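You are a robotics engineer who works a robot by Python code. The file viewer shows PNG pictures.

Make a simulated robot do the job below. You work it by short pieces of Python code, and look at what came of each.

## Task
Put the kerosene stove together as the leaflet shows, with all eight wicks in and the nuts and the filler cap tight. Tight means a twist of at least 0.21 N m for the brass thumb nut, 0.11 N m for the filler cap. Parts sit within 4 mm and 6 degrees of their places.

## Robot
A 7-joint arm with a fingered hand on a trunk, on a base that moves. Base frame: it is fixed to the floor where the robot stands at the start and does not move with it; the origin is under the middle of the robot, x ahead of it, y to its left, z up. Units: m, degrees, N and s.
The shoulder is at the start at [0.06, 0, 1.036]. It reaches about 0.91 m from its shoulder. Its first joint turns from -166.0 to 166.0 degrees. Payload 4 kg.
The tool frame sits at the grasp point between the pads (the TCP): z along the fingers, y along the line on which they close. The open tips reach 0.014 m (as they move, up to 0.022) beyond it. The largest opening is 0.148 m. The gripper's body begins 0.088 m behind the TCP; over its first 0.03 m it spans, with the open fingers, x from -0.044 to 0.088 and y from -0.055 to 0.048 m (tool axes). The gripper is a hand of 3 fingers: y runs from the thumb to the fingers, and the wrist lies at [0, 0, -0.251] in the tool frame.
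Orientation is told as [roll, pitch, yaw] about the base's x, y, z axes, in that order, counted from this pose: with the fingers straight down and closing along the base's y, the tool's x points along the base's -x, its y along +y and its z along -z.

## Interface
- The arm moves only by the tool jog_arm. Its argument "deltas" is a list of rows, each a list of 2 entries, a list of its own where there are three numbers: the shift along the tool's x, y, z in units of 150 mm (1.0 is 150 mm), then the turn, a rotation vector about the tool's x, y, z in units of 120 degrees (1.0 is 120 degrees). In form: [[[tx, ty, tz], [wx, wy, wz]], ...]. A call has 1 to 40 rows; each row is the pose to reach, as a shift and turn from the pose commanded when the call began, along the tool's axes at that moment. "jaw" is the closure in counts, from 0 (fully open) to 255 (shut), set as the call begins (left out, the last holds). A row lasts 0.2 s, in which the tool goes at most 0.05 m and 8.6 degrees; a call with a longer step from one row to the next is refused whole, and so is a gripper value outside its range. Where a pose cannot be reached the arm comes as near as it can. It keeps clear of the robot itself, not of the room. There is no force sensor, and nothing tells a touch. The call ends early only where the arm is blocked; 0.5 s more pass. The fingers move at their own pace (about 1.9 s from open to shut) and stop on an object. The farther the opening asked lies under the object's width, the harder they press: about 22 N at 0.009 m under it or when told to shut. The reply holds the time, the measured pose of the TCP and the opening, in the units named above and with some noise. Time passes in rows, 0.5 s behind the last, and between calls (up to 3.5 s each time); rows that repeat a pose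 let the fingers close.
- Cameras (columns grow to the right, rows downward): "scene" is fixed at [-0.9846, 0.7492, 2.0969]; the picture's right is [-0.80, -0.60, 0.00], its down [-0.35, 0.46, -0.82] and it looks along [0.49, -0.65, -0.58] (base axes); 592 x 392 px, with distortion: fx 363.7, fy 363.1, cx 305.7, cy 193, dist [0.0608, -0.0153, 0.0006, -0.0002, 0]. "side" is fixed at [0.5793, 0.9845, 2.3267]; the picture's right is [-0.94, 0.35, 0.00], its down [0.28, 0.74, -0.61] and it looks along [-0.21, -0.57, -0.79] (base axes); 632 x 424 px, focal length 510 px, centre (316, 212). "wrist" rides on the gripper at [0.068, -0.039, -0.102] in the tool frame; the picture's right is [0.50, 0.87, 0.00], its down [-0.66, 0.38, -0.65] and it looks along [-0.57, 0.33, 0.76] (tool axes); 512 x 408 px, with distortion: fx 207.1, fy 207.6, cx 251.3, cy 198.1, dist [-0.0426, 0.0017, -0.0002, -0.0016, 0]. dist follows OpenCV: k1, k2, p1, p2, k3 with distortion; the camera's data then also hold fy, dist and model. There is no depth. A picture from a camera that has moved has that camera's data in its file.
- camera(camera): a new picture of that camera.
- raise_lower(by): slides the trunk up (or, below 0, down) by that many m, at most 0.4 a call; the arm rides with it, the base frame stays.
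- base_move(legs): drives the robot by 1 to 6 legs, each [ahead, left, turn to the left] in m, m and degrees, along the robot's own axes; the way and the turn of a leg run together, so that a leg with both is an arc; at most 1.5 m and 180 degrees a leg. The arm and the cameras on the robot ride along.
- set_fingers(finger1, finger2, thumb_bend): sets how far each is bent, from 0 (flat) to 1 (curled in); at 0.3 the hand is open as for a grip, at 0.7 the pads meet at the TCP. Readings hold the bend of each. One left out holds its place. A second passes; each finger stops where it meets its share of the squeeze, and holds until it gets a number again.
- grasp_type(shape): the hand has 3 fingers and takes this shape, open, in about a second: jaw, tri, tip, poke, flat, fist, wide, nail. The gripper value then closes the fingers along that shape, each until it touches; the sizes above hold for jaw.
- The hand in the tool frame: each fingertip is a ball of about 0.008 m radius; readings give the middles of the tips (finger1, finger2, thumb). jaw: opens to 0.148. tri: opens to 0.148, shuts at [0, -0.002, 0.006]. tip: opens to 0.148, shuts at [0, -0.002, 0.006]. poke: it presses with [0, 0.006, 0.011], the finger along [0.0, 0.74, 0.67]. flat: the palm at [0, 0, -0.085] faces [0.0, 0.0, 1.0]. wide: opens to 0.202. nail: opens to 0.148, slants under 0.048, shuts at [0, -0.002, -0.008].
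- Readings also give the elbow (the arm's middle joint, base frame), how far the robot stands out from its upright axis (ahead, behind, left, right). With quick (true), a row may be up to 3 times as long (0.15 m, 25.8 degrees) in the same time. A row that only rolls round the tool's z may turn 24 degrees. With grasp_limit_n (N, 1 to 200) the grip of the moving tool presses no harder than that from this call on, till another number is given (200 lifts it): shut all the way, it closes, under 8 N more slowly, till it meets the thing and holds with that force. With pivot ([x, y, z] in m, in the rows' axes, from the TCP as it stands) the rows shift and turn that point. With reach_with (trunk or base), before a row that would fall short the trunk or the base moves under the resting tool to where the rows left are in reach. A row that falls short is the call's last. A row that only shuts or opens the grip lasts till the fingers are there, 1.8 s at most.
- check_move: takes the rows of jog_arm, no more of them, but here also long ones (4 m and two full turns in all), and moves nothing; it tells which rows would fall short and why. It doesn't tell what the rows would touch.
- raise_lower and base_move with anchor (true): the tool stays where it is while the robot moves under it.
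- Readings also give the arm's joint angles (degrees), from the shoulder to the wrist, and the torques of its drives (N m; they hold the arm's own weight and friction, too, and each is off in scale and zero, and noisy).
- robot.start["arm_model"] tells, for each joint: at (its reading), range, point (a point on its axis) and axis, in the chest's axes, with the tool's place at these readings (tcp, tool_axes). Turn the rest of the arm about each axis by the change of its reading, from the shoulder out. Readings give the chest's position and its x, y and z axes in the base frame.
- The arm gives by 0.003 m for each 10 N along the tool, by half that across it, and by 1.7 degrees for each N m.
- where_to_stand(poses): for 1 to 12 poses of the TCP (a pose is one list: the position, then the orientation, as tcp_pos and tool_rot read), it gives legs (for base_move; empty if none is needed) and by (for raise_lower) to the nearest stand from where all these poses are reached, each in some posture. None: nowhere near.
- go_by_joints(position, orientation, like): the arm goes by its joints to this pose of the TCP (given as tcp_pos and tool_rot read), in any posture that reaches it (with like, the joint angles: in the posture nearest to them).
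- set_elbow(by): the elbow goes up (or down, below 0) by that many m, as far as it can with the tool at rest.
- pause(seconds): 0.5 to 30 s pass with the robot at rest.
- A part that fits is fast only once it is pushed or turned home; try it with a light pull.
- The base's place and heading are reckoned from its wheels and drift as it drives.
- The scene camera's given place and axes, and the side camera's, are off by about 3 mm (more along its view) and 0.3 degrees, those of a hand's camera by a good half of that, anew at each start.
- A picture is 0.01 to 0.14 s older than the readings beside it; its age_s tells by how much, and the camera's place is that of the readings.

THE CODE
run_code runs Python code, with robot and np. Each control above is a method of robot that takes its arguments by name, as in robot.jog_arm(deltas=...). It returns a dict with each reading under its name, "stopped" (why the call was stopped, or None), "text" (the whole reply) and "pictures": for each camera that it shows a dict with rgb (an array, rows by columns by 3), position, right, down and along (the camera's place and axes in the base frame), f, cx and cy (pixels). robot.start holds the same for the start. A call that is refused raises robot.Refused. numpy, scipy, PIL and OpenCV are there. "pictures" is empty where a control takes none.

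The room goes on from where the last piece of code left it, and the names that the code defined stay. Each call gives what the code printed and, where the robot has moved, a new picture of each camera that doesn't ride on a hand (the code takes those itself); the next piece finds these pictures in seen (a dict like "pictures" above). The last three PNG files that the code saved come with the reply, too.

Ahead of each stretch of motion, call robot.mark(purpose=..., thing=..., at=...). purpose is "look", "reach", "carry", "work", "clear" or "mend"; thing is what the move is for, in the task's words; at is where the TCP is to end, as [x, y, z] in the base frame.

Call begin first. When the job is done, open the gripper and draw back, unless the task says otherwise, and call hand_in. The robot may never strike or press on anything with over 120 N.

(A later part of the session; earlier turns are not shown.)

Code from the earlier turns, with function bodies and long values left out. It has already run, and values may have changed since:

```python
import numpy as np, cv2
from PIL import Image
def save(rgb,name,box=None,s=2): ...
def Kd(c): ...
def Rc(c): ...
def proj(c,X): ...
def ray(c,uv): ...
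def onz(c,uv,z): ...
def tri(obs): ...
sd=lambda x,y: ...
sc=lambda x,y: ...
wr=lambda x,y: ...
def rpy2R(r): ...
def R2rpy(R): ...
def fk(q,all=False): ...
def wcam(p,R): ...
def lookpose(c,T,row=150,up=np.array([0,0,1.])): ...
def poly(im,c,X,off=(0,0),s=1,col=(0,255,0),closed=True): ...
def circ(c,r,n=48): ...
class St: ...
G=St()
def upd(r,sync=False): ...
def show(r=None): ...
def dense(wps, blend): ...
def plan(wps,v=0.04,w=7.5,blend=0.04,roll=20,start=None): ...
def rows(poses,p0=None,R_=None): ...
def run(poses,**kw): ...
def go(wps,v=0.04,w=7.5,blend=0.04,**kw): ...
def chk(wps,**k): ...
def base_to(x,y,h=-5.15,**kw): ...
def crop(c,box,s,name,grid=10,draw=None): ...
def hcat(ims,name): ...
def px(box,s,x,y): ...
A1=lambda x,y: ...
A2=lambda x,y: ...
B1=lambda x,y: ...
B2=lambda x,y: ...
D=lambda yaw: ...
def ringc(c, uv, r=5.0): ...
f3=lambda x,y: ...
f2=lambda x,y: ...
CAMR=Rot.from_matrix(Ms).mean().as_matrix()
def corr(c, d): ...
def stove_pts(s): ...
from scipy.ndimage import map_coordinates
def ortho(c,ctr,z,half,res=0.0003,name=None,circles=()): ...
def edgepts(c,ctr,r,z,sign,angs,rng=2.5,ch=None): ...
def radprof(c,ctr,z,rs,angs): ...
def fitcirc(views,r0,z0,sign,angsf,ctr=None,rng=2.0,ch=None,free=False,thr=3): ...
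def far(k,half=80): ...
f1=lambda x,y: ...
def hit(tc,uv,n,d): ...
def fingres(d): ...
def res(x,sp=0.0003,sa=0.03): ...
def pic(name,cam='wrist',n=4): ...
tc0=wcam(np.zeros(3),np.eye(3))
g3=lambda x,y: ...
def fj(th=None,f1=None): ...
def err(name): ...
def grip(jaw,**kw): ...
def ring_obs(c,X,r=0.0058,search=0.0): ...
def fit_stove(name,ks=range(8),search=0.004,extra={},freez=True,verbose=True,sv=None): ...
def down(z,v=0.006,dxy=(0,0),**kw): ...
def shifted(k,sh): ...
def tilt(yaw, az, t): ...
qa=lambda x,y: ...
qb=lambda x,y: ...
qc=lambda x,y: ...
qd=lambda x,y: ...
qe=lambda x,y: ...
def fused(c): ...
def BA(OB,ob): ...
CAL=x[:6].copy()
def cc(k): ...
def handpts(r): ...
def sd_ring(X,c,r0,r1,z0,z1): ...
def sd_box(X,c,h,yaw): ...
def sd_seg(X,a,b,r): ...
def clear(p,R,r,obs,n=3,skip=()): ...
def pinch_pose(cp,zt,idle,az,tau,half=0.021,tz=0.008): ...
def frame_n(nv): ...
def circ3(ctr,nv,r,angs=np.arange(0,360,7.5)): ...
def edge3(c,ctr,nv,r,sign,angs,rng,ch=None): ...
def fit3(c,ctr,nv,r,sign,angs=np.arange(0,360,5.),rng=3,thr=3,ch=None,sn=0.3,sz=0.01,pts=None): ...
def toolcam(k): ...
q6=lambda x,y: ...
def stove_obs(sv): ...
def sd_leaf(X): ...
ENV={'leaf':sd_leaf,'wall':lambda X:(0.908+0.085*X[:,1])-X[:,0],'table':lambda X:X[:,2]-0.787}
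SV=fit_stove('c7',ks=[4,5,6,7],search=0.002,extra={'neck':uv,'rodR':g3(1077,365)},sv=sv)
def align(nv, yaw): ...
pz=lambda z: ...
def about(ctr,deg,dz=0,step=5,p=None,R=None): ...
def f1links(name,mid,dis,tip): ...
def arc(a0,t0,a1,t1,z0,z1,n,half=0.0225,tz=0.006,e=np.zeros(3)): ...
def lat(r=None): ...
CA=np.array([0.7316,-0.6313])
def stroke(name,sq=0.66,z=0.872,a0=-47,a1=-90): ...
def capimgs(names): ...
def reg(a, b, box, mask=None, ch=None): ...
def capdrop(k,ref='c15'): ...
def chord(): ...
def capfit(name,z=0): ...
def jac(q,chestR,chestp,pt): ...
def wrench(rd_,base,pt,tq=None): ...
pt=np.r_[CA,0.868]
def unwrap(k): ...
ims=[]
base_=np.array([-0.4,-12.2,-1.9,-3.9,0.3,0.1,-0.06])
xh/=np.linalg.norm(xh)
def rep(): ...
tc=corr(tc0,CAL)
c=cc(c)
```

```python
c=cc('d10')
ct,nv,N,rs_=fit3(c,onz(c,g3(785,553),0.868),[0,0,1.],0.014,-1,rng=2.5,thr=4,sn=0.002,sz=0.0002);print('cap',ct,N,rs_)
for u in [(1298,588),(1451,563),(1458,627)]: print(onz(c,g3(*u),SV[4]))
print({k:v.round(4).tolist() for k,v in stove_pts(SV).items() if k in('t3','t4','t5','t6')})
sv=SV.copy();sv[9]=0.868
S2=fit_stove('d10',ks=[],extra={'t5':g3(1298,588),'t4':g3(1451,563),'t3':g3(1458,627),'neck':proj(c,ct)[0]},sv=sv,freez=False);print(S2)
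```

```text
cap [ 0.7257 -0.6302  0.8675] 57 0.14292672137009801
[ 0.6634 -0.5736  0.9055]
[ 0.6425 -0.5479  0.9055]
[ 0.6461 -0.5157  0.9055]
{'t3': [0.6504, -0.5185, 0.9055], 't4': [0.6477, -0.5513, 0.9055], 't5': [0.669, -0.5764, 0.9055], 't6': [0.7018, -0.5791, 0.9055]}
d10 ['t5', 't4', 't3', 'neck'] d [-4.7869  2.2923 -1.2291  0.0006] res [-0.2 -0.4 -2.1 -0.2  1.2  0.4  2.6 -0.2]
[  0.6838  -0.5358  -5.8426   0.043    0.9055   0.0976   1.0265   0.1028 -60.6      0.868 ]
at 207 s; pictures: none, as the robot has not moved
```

```python
SV=S2.copy();CA=np.array([0.7255,-0.6300]);pt=np.r_[CA,0.863]
SO={**stove_obs(SV),**ENV};SO['plate']=lambda X:sd_ring(X,SV[:2],0,0.0822,0.901,0.9125);SO['tank']=lambda X:sd_ring(X,SV[:2],0,0.120,0.784,0.854)
z=0.8645
for az,t in ((-47,18),(-50,18),(-88,22),(-92,22)):
    p_,R_=pinch_pose(CA,z,'th',az,t,0.0225,0.006);print(az,clear(p_,R_,[0.028,0.028,0.054],SO,2,('tank',)))
robot.mark(purpose='work',thing='filler cap',at=[0.727,-0.644,0.866])
e=np.array([0.0008,0,0.0003])
p1_,R1_=pinch_pose(CA,z+0.001,'th',-72,16,0.0225,0.006);p2_,R2_=pinch_pose(CA,z,'th',-49,18,0.0225,0.006)
upd(robot.set_fingers(finger1=0.585,finger2=0.585))
go([(p1_-e,R1_),(p2_-e,R2_)],w=6,blend=0.003);print(lat(),G.last['joint torques'])
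c=pic('d11',n=8)
upd(robot.set_fingers(finger1=0.70,finger2=0.70));print('shut',lat(),((G.last['tcp_pos']-G.p)*1000).round(1),G.last['joint torques'])
run(arc(-49,18,-70,18,z,z,4,e=e));print('mid',lat());rep()
run(arc(-70,18,-88,20,z,z,4,e=e));print('end',lat());rep()
c=pic('d12',n=6);capimgs(['d11','d12'])
```

```text
-47 [(5.0, 'plate', 'f2-m'), (14.3, 'wall', 'wrist')]
-50 [(7.1, 'plate', 'f2-m'), (17.8, 'wall', 'wrist')]
-88 [(5.4, 'plate', 'f1-m'), (31.9, 'leaf', 'wrist')]
-92 [(2.6, 'plate', 'f1-m'), (35.1, 'leaf', 'wrist')]
tips [0.0267 0.0151 0.0062] [-0.0262  0.0149  0.006 ] lat 0.3 0.2 chord 0.2 deg gap 52.9 [-0.73, -13.48, -1.25, -3.94, 0.25, 0.15, -0.05]
d11 cam-tcp [ 0.7352 -0.6402  0.8663] [17.94 -0.17 40.99] minus cmd mm [1.2 0.5 0.5] read-cmd [1.6 0.5 0.5]
shut tips [0.0169 0.0097 0.0101] [-0.0154  0.008   0.0104] lat 0.0 0.8 chord 3.0 deg gap 32.3 [ 1.5 -0.7  1.4] [-0.77, -11.8, -1.7, -3.74, -0.21, 0.49, -0.04]
mid tips [0.0158 0.0057 0.01  ] [-0.0154  0.008   0.0104] lat 3.0 0.8 chord -4.2 deg gap 31.3
[[0.0158, 0.0057, 0.01], [-0.0154, 0.008, 0.0104], [0.0007, -0.0542, 0.006]] [ 1.6 -2.5  0.8] [-2.8, -10.26, -0.68, -2.68, 0.61, 0.86, 0.03] [-2.2979  3.4598 -2.0885 -0.0087  0.0039 -0.1082]
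end tips [0.0188 0.0132 0.0119] [-0.0158  0.0046  0.0099] lat -2.0 3.9 chord 14.0 deg gap 35.7
[[0.0188, 0.0132, 0.0119], [-0.0158, 0.0046, 0.0099], [0.0007, -0.0542, 0.006]] [ 1.8 -1.8  1.7] [-2.1, -10.77, -0.94, -2.92, 0.29, 0.51, 0.02] [-1.3406  2.1622 -2.0992 -0.0132  0.005  -0.0979]
d12 cam-tcp [ 0.7261 -0.6455  0.8672] [20.01 -0.27  2.29] minus cmd mm [ 0.9 -1.3  1.8] read-cmd [ 1.8 -1.8  1.7]
at 214 s; pictures: scene, side, a.png
```

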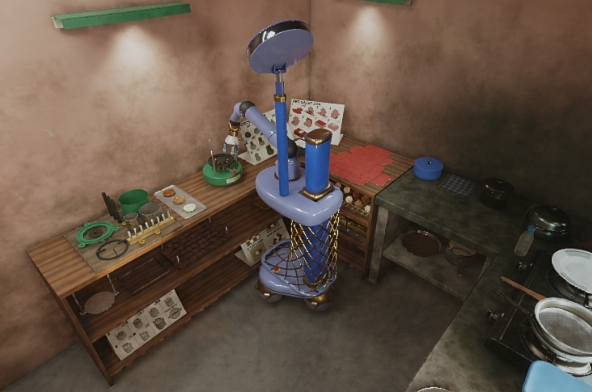

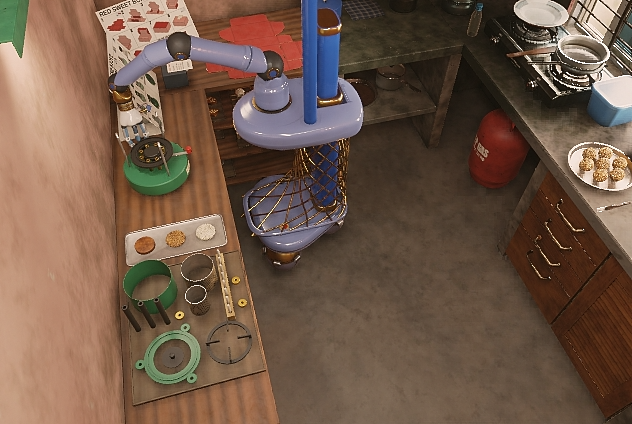

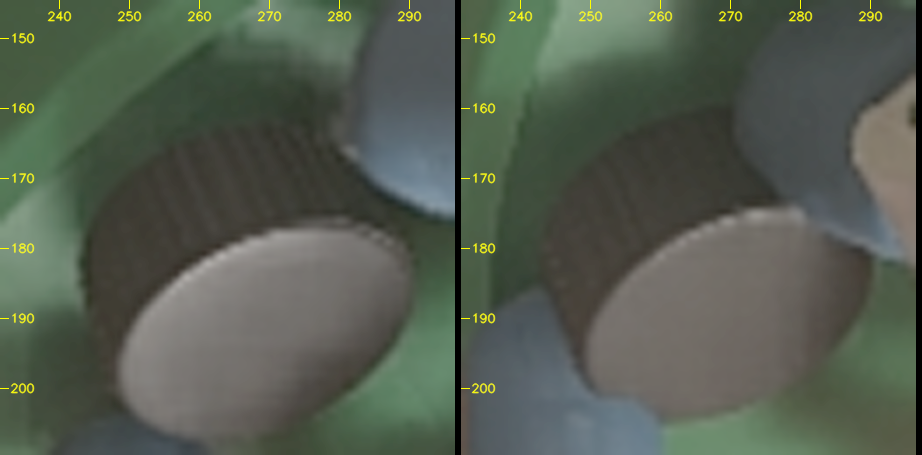

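```python
upd(robot.set_fingers(finger1=0.575,finger2=0.575));print(lat(),G.last['joint torques'],((G.last['tcp_pos']-G.p)*1000).round(1))
run(arc(-88,20,-52,15,z,0.867,5,e=e));print(lat(),G.last['joint torques'])
c=pic('d13',n=10)
def unwrap(k,ca):
    c=cc(k);ct=np.r_[ca,0.868]
    for it in range(2): ct,nv,N,rs_=fit3(c,ct,[0,0,1.],0.014,-1,rng=3,thr=4,sn=0.002,sz=0.0002)
    a=np.radians(np.arange(-170,-50,0.25));zs=np.arange(-0.001,-0.0125,-0.0002)
    X=np.array([[ct[0]+0.0149*np.cos(b),ct[1]+0.0149*np.sin(b),ct[2]+z_] for z_ in zs for b in a]);uv=proj(c,X)
    return ct,map_coordinates(c['rgb'].astype(float).mean(2),[uv[:,1],uv[:,0]],order=3).reshape(len(zs),-1)
def knurl(lst):
    ims=[]
    for k,ca in lst:
        ct,V=unwrap(k,ca);H=V-cv2.GaussianBlur(V,(0,0),sigmaX=14,sigmaY=0.5);print(k,ct)
        im=np.clip(128+H*35,0,255).astype(np.uint8);im=cv2.resize(im,None,fx=3,fy=1.8);im=np.dstack([im]*3).copy();cv2.putText(im,k,(2,20),0,.6,(255,0,0),2);ims.append(np.pad(im,((0,4),(0,0),(0,0))))
    Image.fromarray(np.vstack(ims)).save('a.png')
knurl([('d0',(0.7316,-0.6313)),('d6',(0.7316,-0.6313)),('d11',CA),('d13',CA)])
im=crop(cc('d13'),(215,125,315,225),9,None,draw=[(circ(np.r_[CA,0.868],0.014),),(circ(np.r_[CA,0.856],0.0148),(255,0,0))]);Image.fromarray((255*(im/255.)**0.6).astype(np.uint8)).save('b.png')
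```

```text
tips [0.0291 0.0163 0.009 ] [-0.0283  0.0147  0.0058] lat 0.4 1.4 chord 1.6 deg gap 57.5 [-0.41, -12.31, -2.0, -3.7, 0.28, 0.23, -0.07] [ 1.6 -0.3  0.9]
tips [0.0263 0.0164 0.0064] [-0.028   0.0162  0.0059] lat -1.1 -0.0 chord 0.2 deg gap 54.3 [-0.72, -13.11, -1.85, -3.79, 0.22, 0.13, -0.05]
d13 cam-tcp [ 0.7343 -0.6418  0.8697] [15.06 -0.22 38.19] minus cmd mm [ 0.9 -0.7  0.6] read-cmd [ 0.6 -1.9  2.2]
d0 [ 0.7313 -0.6296  0.8678]
d6 [ 0.7314 -0.6315  0.8694]
d11 [ 0.7263 -0.6283  0.8682]
d13 [ 0.7252 -0.6307  0.8694]
at 217 s; pictures: scene, side, a.png, b.png
```

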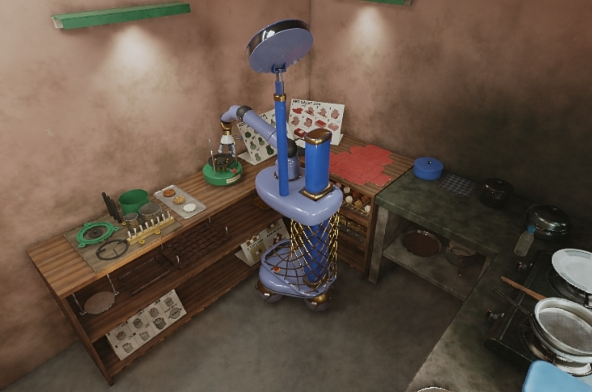

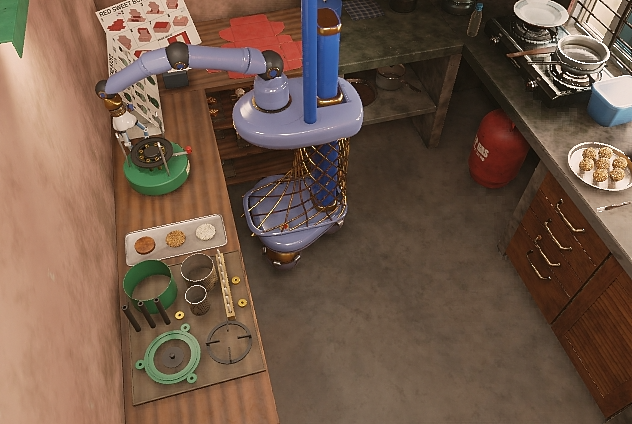

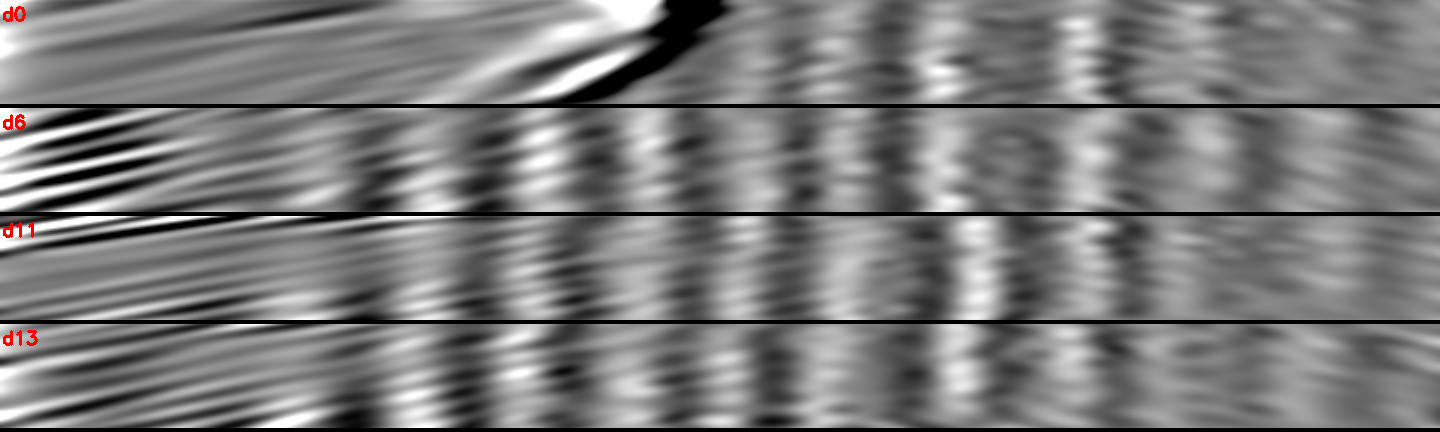

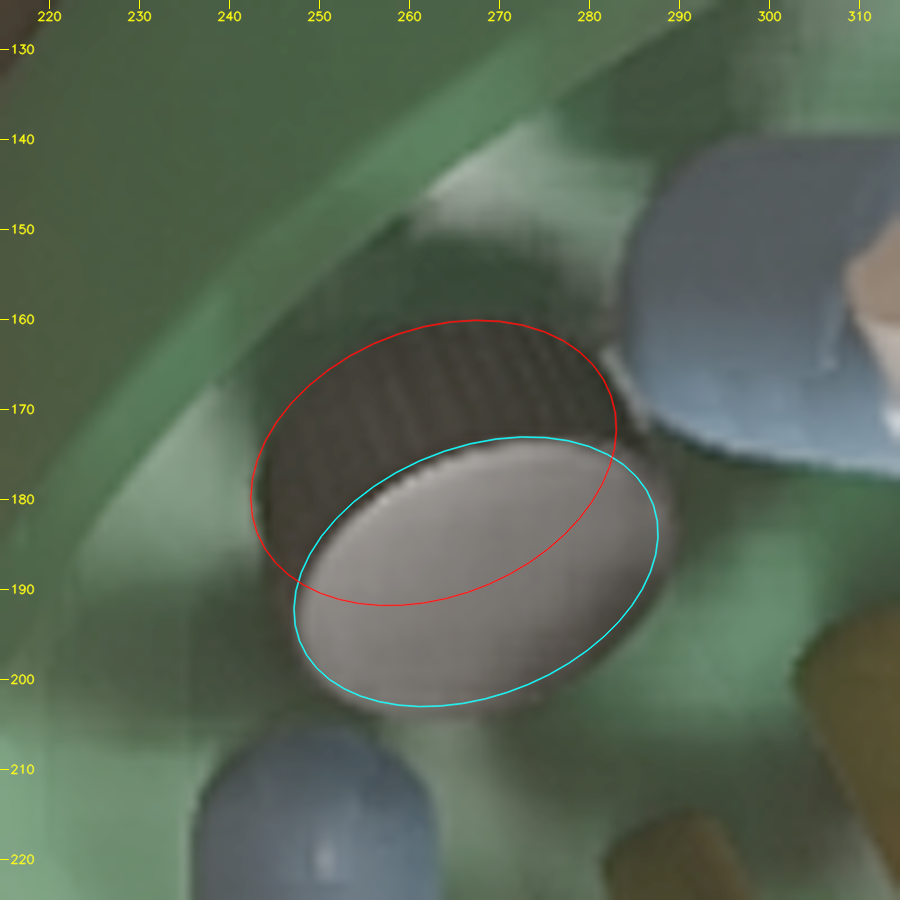

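```python
CA=np.array([0.7255,-0.6300]);z=0.8668
e=np.array([0.001,-0.0007,0.0008])
p2_,R2_=pinch_pose(CA,z,'th',-49,17,0.0205,0.006);p2_=p2_-e;xh=R2_[:,0]
go([(p2_+xh*0.001,R2_)],w=4,v=0.004);base_=np.array(G.last['joint torques']);print(base_)
upd(robot.set_fingers(finger1=0.70));print(lat());rep();w_=wrench(G.last,base_,pt);print('tool force',R2_.T@w_[:3])
c=pic('d14',n=6);capimgs(['d13','d14'])
```

```text
[ -0.4  -12.73  -1.64  -4.08   0.17   0.24  -0.01]
tips [0.02   0.0111 0.011 ] [-0.028   0.0162  0.0059] lat 0.4 -0.0 chord -6.1 deg gap 48.5
[[0.02, 0.0111, 0.011], [-0.028, 0.0162, 0.0059], [0.0007, -0.0542, 0.006]] [ 0.3 -0.9  1.1] [-2.22, -12.91, -0.87, -4.52, 0.88, -0.32, -0.03] [ 2.6519  2.214  -1.4946 -0.0029 -0.0029  0.0575]
tool force [-3.4539 -0.5029  1.4092]
d14 cam-tcp [ 0.7345 -0.6404  0.8696] [16.92 -0.05 40.92] minus cmd mm [ 2.2 -0.5  1.3] read-cmd [ 0.3 -0.9  1.1]
at 219 s; pictures: scene, side, a.png
```

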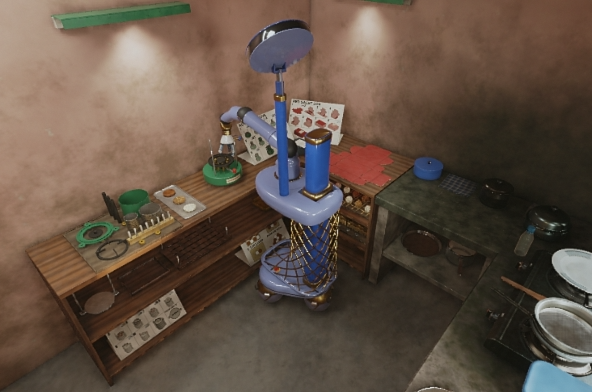

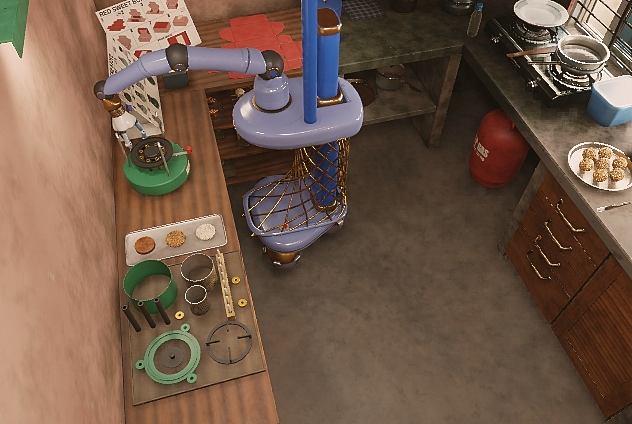

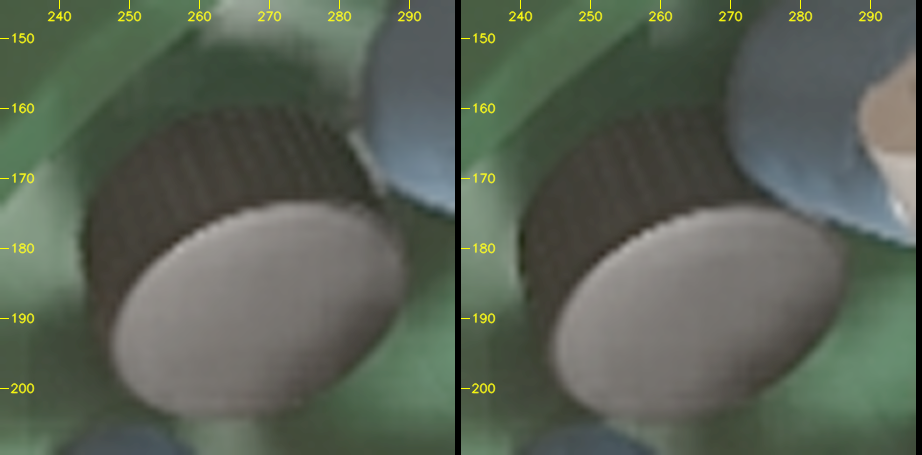

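```python
def rep():
    w_=wrench(G.last,base_,pt);print(lat(),((G.last['tcp_pos']-G.p)*1000).round(1),G.last['joint torques'],'F tool',(G.R.T@w_[:3]).round(1),'twist %.3f'%w_[5])
base_[6]=-0.055
run([(p2_+xh*d,R2_) for d in (-0.0015,-0.004,-0.006)]);rep()
c=pic('d15',n=6);capimgs(['d14','d15'])
```

```text
tips [0.0235 0.0111 0.0118] [-0.028   0.0162  0.0059] lat 2.1 -0.0 chord -5.7 deg gap 52.1 [-1.3 -2.9  1.2] [-5.15, -12.94, 0.67, -5.45, 1.93, -0.79, -0.02] F tool [-8.1  0.1  2.8] twist 0.054
d15 cam-tcp [ 0.7358 -0.637   0.8693] [17.03  0.25 40.96] minus cmd mm [-1.8 -1.8  1. ] read-cmd [-1.3 -2.9  1.2]
at 220 s; pictures: scene, side, a.png
```

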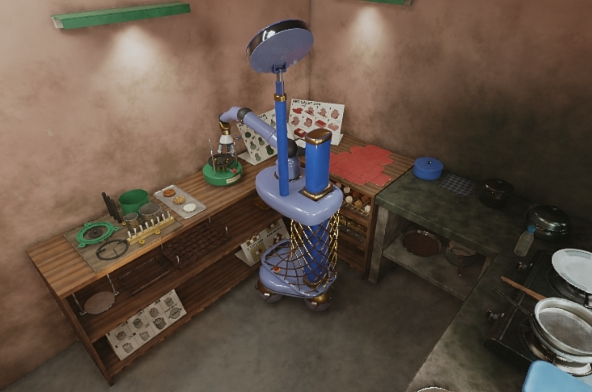

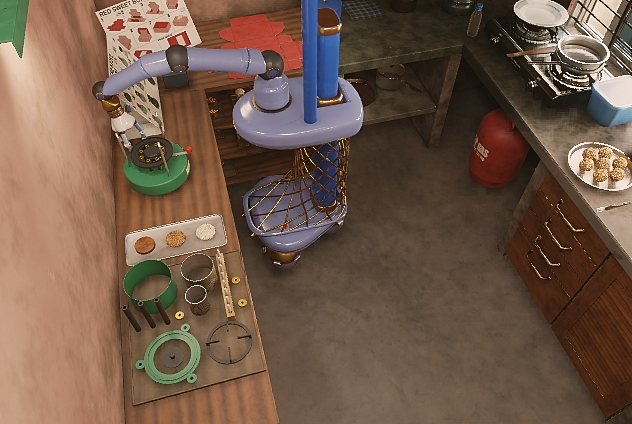

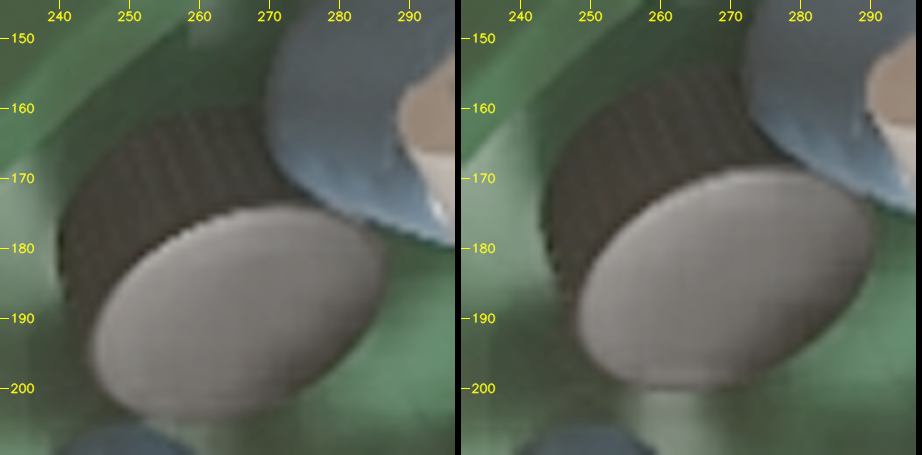

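```python
upd(robot.set_fingers(finger2=0.71));rep()
run([(p2_+xh*d,R2_) for d in (-0.003,0.0)]);rep()
base2=np.array([-0.4,-12.3,-1.9,-3.9,0.3,0.15,-0.06]);base_=base2
run(arc(-49,17,-70,17.5,z,z,4,half=0.0195,e=e));rep()
c=pic('d16',n=6)
run(arc(-70,17.5,-89,20,z,z,4,half=0.0195,e=e));rep()
upd(robot.pause(seconds=0.5));rep()
c=pic('d17',n=6);capimgs(['d16','d17'])
```

```text
tips [0.0255 0.01   0.0127] [-0.014   0.0069  0.0091] lat 4.1 1.0 chord 4.5 deg gap 39.8 [-0.5 -0.3  1. ] [-2.22, -12.19, -0.64, -4.34, 1.0, -0.64, 0.0] F tool [-4.2 -1.3  3. ] twist -0.026
tips [0.0231 0.0103 0.0119] [-0.0166  0.0074  0.0089] lat 2.6 1.9 chord 4.2 deg gap 39.9 [2.7 2.  2.1] [1.4, -12.28, -2.39, -3.23, -0.43, -0.11, -0.06] F tool [ 1.7 -2.1  1.1] twist -0.018
tips [0.0211 0.0057 0.0108] [-0.0187  0.0089  0.0096] lat 5.6 1.6 chord -4.6 deg gap 39.9 [1.6 1.1 1.9] [0.95, -11.6, -2.51, -3.32, -0.35, 0.27, -0.02] F tool [ 2.2 -1.3 -0.1] twist -0.062
d16 cam-tcp [ 0.7295 -0.641   0.869 ] [17.56 -0.26 20.11] minus cmd mm [0.8 0.1 0.7] read-cmd [1.6 1.1 1.9]
tips [0.0191 0.008  0.0094] [-0.0182  0.0089  0.01  ] lat 2.6 1.4 chord -1.4 deg gap 37.3 [ 3.   1.5 -0.1] [1.77, -11.53, -2.54, -2.85, -0.5, 0.38, -0.03] F tool [ 2.9 -2.1 -0.8] twist -0.061
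tips [0.0191 0.008  0.0094] [-0.0182  0.0089  0.01  ] lat 2.6 1.4 chord -1.4 deg gap 37.3 [ 3.   1.6 -0.4] [1.48, -11.16, -3.03, -3.08, -0.58, 0.37, -0.05] F tool [ 2.9 -2.4 -0.8] twist -0.035
d17 cam-tcp [ 0.7271 -0.6399  0.8678] [20.06 -0.31  0.81] minus cmd mm [2.4 2.1 0. ] read-cmd [ 3.   1.6 -0.4]
at 225 s; pictures: scene, side, a.png
```

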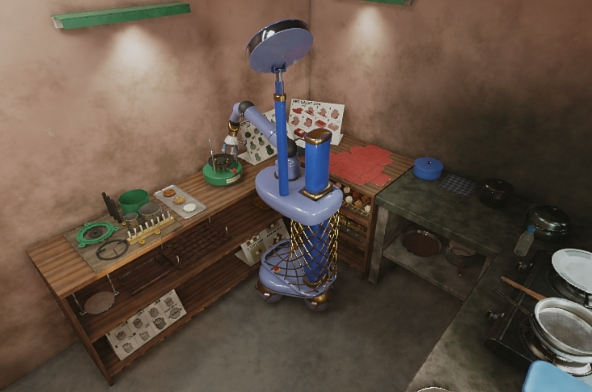

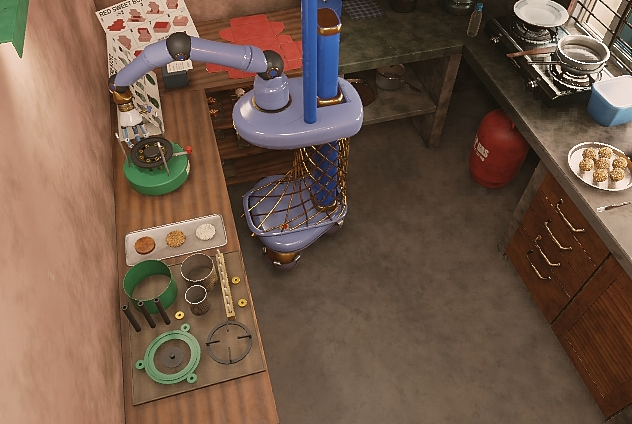

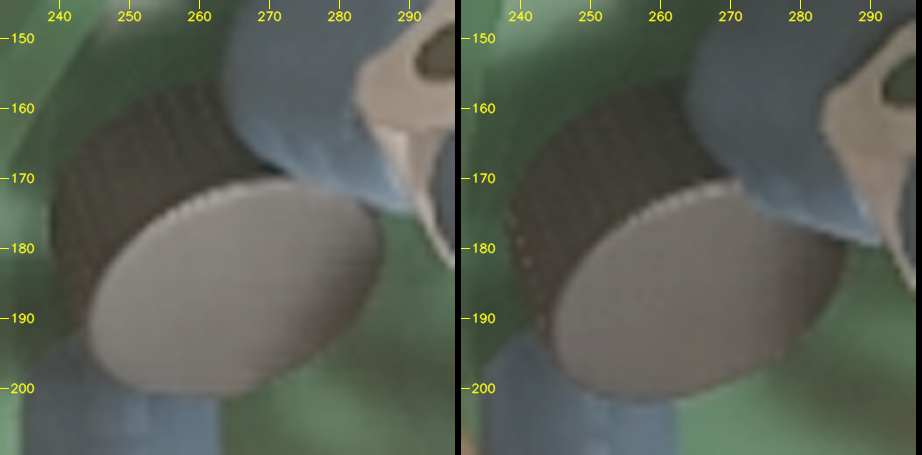

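```python
knurl([('d13',CA),('d14',CA),('d15',CA),('d16',CA),('d17',CA),('d12',CA),('d2',(0.7316,-0.6313)),('c35',(0.7316,-0.6313))])
ims=[]
for k in ('c34','c35','d2','d12','d17'):
    c=cc(k);ct=unwrap(k,CA if k in('d12','d17') else (0.7316,-0.6313))[0];u=proj(c,ct)[0]
    im=crop(c,(u[0]-38,u[1]-42,u[0]+6,u[1]+14),8,None);ims.append((255*np.clip(im/130.,0,1)**0.8).astype(np.uint8))
hcat(ims,'b.png')
```

```text
d13 [ 0.7252 -0.6307  0.8694]
d14 [ 0.7258 -0.6291  0.8679]
d15 [ 0.725  -0.6293  0.8679]
d16 [ 0.7251 -0.63    0.8681]
d17 [ 0.7251 -0.6295  0.868 ]
d12 [ 0.7257 -0.6304  0.8677]
d2 [ 0.7306 -0.6309  0.869 ]
c35 [ 0.7345 -0.6262  0.8654]
at 225 s; pictures: a.png, b.png
```

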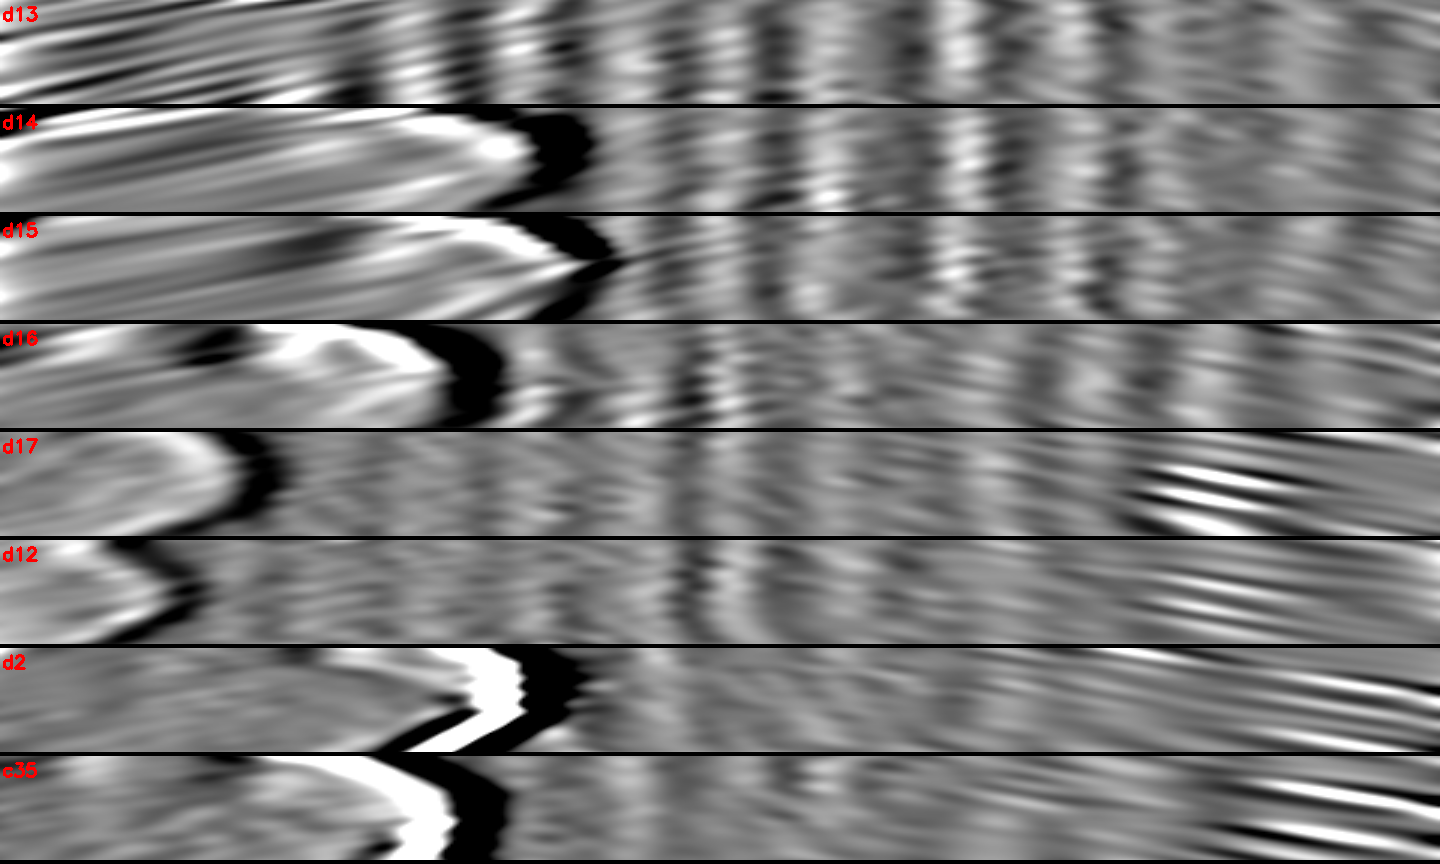

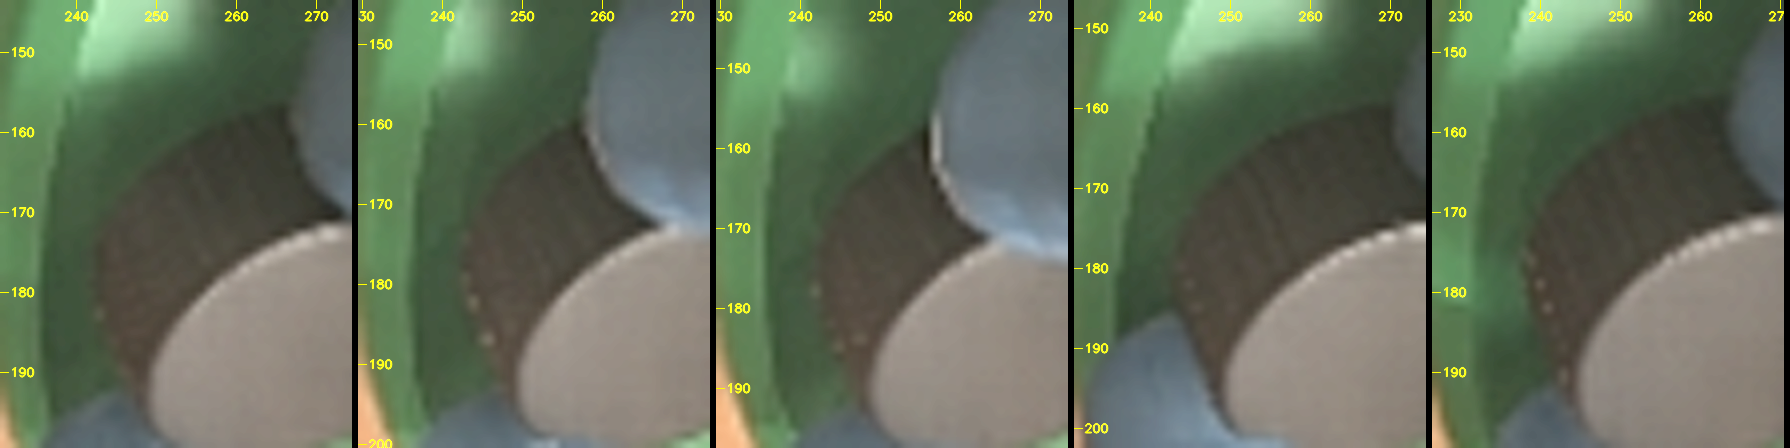

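```python
upd(robot.set_fingers(finger1=0.58,finger2=0.58))
z=0.8672;CA=np.array([0.7253,-0.6297])
ps=arc(-89,20,-48,17.5,0.8668,z,6,half=0.0205,e=e);xh=ps[-1][1][:,0];p2_,R2_=ps[-1];ps[-1]=(p2_+xh*0.001,R2_)
run(ps);base_=np.array(G.last['joint torques']);base_[6]=-0.055
upd(robot.set_fingers(finger1=0.70));rep()
up=np.array([0,0,1.])
run([(p2_+xh*d+up*h,R2_) for d,h in ((-0.002,0.0005),(-0.005,0.001))]);rep()
upd(robot.set_fingers(finger2=0.71));rep()
base_=base2
def tiph(): 
    f=np.array(G.last['fingertips'])[:2];print('tip heights',(np.array(G.last['tcp_pos'])+f@rpy2R(G.last['tool_rot']).T)[:,2])
tiph()
ps=[(p2_-xh*0.002+up*0.002,R2_)]+arc(-48,17.5,-72,19,z+0.0025,z+0.0025,4,half=0.0205,e=e)
run(ps);rep();tiph()
```

```text
tips [0.0193 0.01   0.0118] [-0.027   0.0165  0.0063] lat 1.0 -0.8 chord -8.0 deg gap 47.1 [ 1.3 -1.8  0.1] [-2.8, -13.0, -0.29, -4.38, 1.23, -0.31, -0.05] F tool [-4.5  0.   1.9] twist 0.049
tips [0.023  0.0095 0.0128] [-0.027   0.0165  0.0063] lat 3.3 -0.8 chord -8.0 deg gap 50.9 [ 1.4 -2.6  0.7] [-5.46, -13.26, 0.58, -5.52, 2.08, -0.58, 0.01] F tool [-8.2  0.7  2. ] twist 0.041
tips [0.0251 0.0094 0.0118] [-0.0163  0.0078  0.0088] lat 4.4 1.4 chord 2.2 deg gap 41.5 [ 1.6 -0.4  2. ] [-2.82, -12.96, -0.16, -4.66, 1.24, -0.51, 0.02] F tool [-5.  -0.5  1.9] twist -0.028
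tip heights [0.8632 0.8656]
tips [0.0206 0.0056 0.0111] [-0.0193  0.0087  0.0097] lat 5.5 2.1 chord -4.4 deg gap 40.0 [ 1.3  0.1 -0.1] [-0.72, -12.52, -1.07, -3.95, 0.43, 0.41, 0.0] F tool [ 0.2  1.2 -0.2] twist -0.061
tip heights [0.862  0.8642]
at 233 s; pictures: scene, side
```

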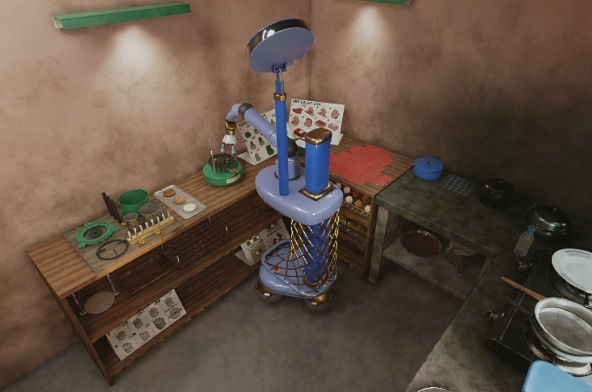

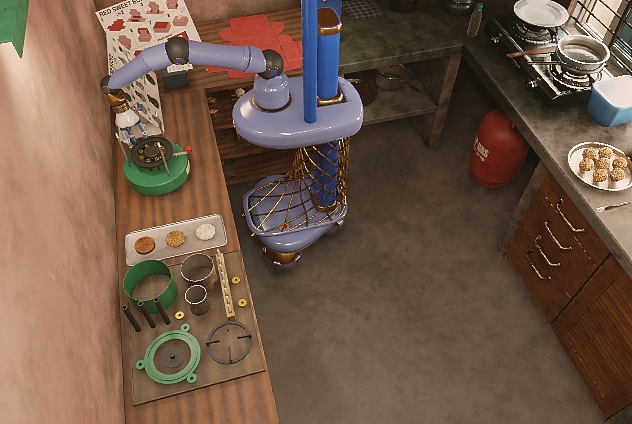

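```python
ps=arc(-72,19,-94,22,z+0.0025,z+0.004,2,half=0.0205,e=e)
run(ps,quick=True);rep();tiph()
for t_ in (0.5,1.5):
    upd(robot.pause(seconds=t_));rep()
c=pic('d18',n=6);capimgs(['d17','d18'])
```

```text
tips [0.0193 0.0041 0.0097] [-0.0189  0.0082  0.0095] lat 6.1 2.3 chord -6.1 deg gap 38.4 [ 1.3 -2.  -0.1] [-3.07, -12.09, -0.51, -3.62, 0.85, 0.96, 0.02] F tool [1.1 3.6 1.1] twist -0.091
tip heights [0.8639 0.8657]
tips [0.0193 0.0041 0.0097] [-0.0189  0.0082  0.0095] lat 6.1 2.3 chord -6.1 deg gap 38.4 [ 1.3 -1.9 -0.2] [-3.07, -12.38, -0.63, -3.69, 0.9, 0.95, -0.01] F tool [1.  3.7 0.7] twist -0.062
tips [0.0193 0.0041 0.0097] [-0.0189  0.0082  0.0095] lat 6.1 2.3 chord -6.1 deg gap 38.4 [ 1.3 -2.  -0.2] [-3.2, -12.54, -0.46, -3.38, 0.89, 0.92, 0.02] F tool [1.1 3.7 1. ] twist -0.097
d18 cam-tcp [ 0.7263 -0.6438  0.8723] [22.13 -0.03 -4.09] minus cmd mm [ 2.9 -1.6  0.8] read-cmd [ 1.3 -2.  -0.2]
at 236 s; pictures: scene, side, a.png
```

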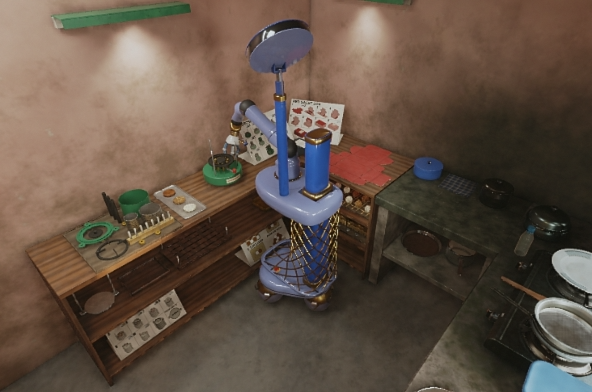

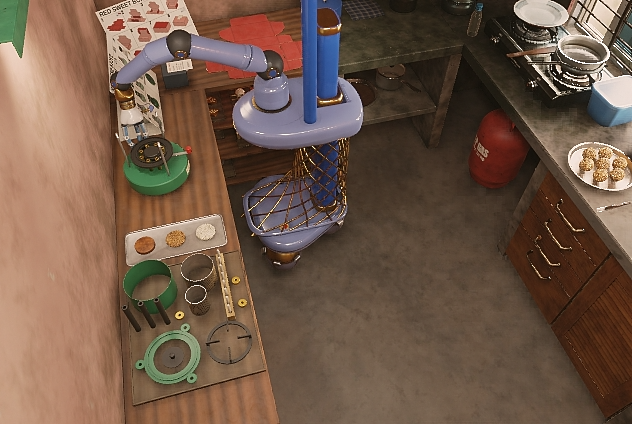

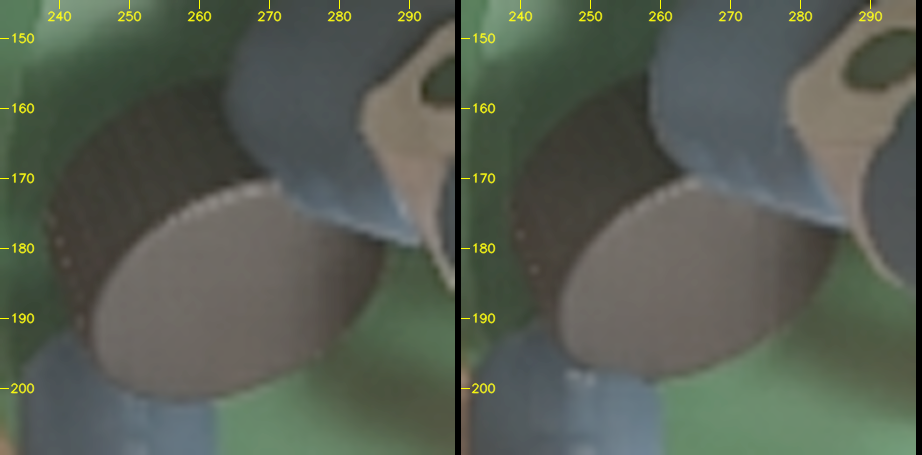

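```python
upd(robot.set_fingers(finger1=0.575,finger2=0.575))
p1_,R1_=pinch_pose(CA,0.876,'th',-72,18,0.0205,0.006)
wps=[(p1_,R1_),(p1_+[-0.003,0,0.09],tilt(12,-72,8)),([0.715,-0.635,1.07],D(0))]
go(wps,blend=0.01,v=0.04);show()
upd(robot.grasp_type(shape='jaw'))
oa=np.radians(-66.4);uo=np.array([np.cos(oa),np.sin(oa),0]);ut=np.array([np.sin(oa),-np.cos(oa),0]);print(uo,ut)
Rth=D(-156.4);tipT=np.array([0,-0.05,0.006]);cp=np.r_[CA,0.868]+uo*0.011
pth=cp+[0,0,0.008]-Rth@tipT
for dz in (0,0.03,0.08,0.13,0.19): print(clear(pth+[0,0,dz],Rth,0.05,SO,3))
robot.mark(purpose='reach',thing='filler cap',at=pth.tolist())
top=np.array([0.72,-0.64,1.07])
ps=[(G.p+(top-G.p)*i/8,D(-156.4*i/8)) for i in range(1,9)]
print(robot.check_move(deltas=rows(ps))['text'])
```

```text
t 239.3 tcp [0.716, -0.6351, 1.0718] [0.0, -0.3, -0.2] w 0.0602 bend [0.57, 0.57, 0.45] 
  q [-23.7, 40.1, -38.5, 73.0, 24.7, 74.7, -109.2] tq [-0.8, -10.16, -2.54, -4.31, -0.06, 0.0, -0.09] base [0.1149, -0.5939, -5.0] cz 1.1342 stop None
[ 0.4003 -0.9164  0.    ] [-0.9164 -0.4003  0.    ]
[(11.8, 'plate', 'th-m'), (13.8, 'tank', 'th-d'), (24.2, 'wall', 'f1-p')]
[(21.3, 'plate', 'th-d'), (24.2, 'wall', 'f1-p'), (32.6, 'leaf', 'f2-m')]
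[(24.2, 'wall', 'f1-p'), (39.4, 'leaf', 'f2-m'), (45.5, 'plate', 'th-d')]
[(24.2, 'wall', 'f1-p'), (52.0, 'leaf', 'f2-d'), (88.6, 'rodR', 'th-m')]
[(24.2, 'wall', 'f1-p'), (69.8, 'leaf', 'f2-d'), (101.4, 'rodR', 'th-d')]
every row is in reach
fingertips at the last pose, as now bent (base frame): [[0.8, -0.65, 1.064], [0.675, -0.704, 1.063], [0.689, -0.566, 1.065]]
at 240 s; pictures: scene, side
```

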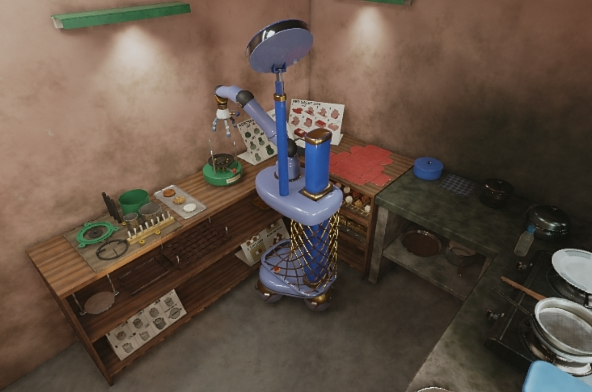

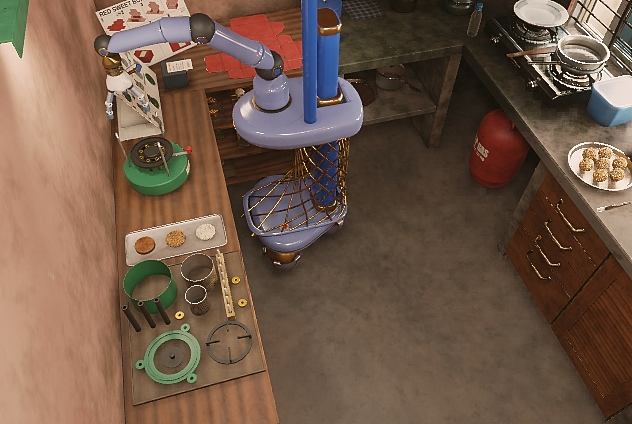

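```python
pic('e0')
ps=[(G.p.copy(),D(-156.4*i/8)) for i in range(1,9)]
run(ps,jaw=110);pic('e1')
go([([pth[0],pth[1],1.03],Rth),(pth+[0,0,0.022],Rth)],v=0.035,blend=0.03);show();print(G.last['fingertips'])
c=pic('e2');c=cc(c);crop(c,(100,80,300,240),6,'a.png',draw=[(circ(np.r_[CA,0.868],0.014),),(cp,)])
hcat([crop(cc('e0'),(190,30,400,250),4,None,draw=[(v,) for v in stove_pts(SV).values()]),crop(cc('e1'),(100,0,330,220),4,None,draw=[(v,) for v in stove_pts(SV).values()])],'b.png')
```

```text
e0 cam-tcp [ 0.7157 -0.6348  1.0714] [-0.03 -0.34 -0.18] minus cmd mm [0.7 0.2 1.4] read-cmd [1.3 0.1 1.5]
e1 cam-tcp [ 0.7157 -0.6347  1.0705] [   0.05   -0.08 -156.66] minus cmd mm [0.7 0.3 0.5] read-cmd [2.2 0.  0.6]
t 244.3 tcp [0.7507, -0.6848, 0.9046] [0.0, -0.1, -156.2] w 0.0844 bend [0.47, 0.47, 0.47] 
  q [-24.7, 68.4, -58.4, 69.1, 56.8, 71.1, 28.7] tq [-0.96, -12.25, -4.39, -2.54, 0.1, -0.04, -0.11] base [0.1149, -0.5939, -5.0] cz 1.1347 stop None
[[0.0427, 0.0253, 0.0054], [-0.0423, 0.0254, 0.0054], [0.0, -0.0502, 0.0062]]
e2 cam-tcp [ 0.7516 -0.6869  0.9047] [   0.01   -0.24 -156.25] minus cmd mm [ 1.9 -1.3  0.7] read-cmd [1.  0.8 0.6]
at 244 s; pictures: scene, side, a.png, b.png
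```

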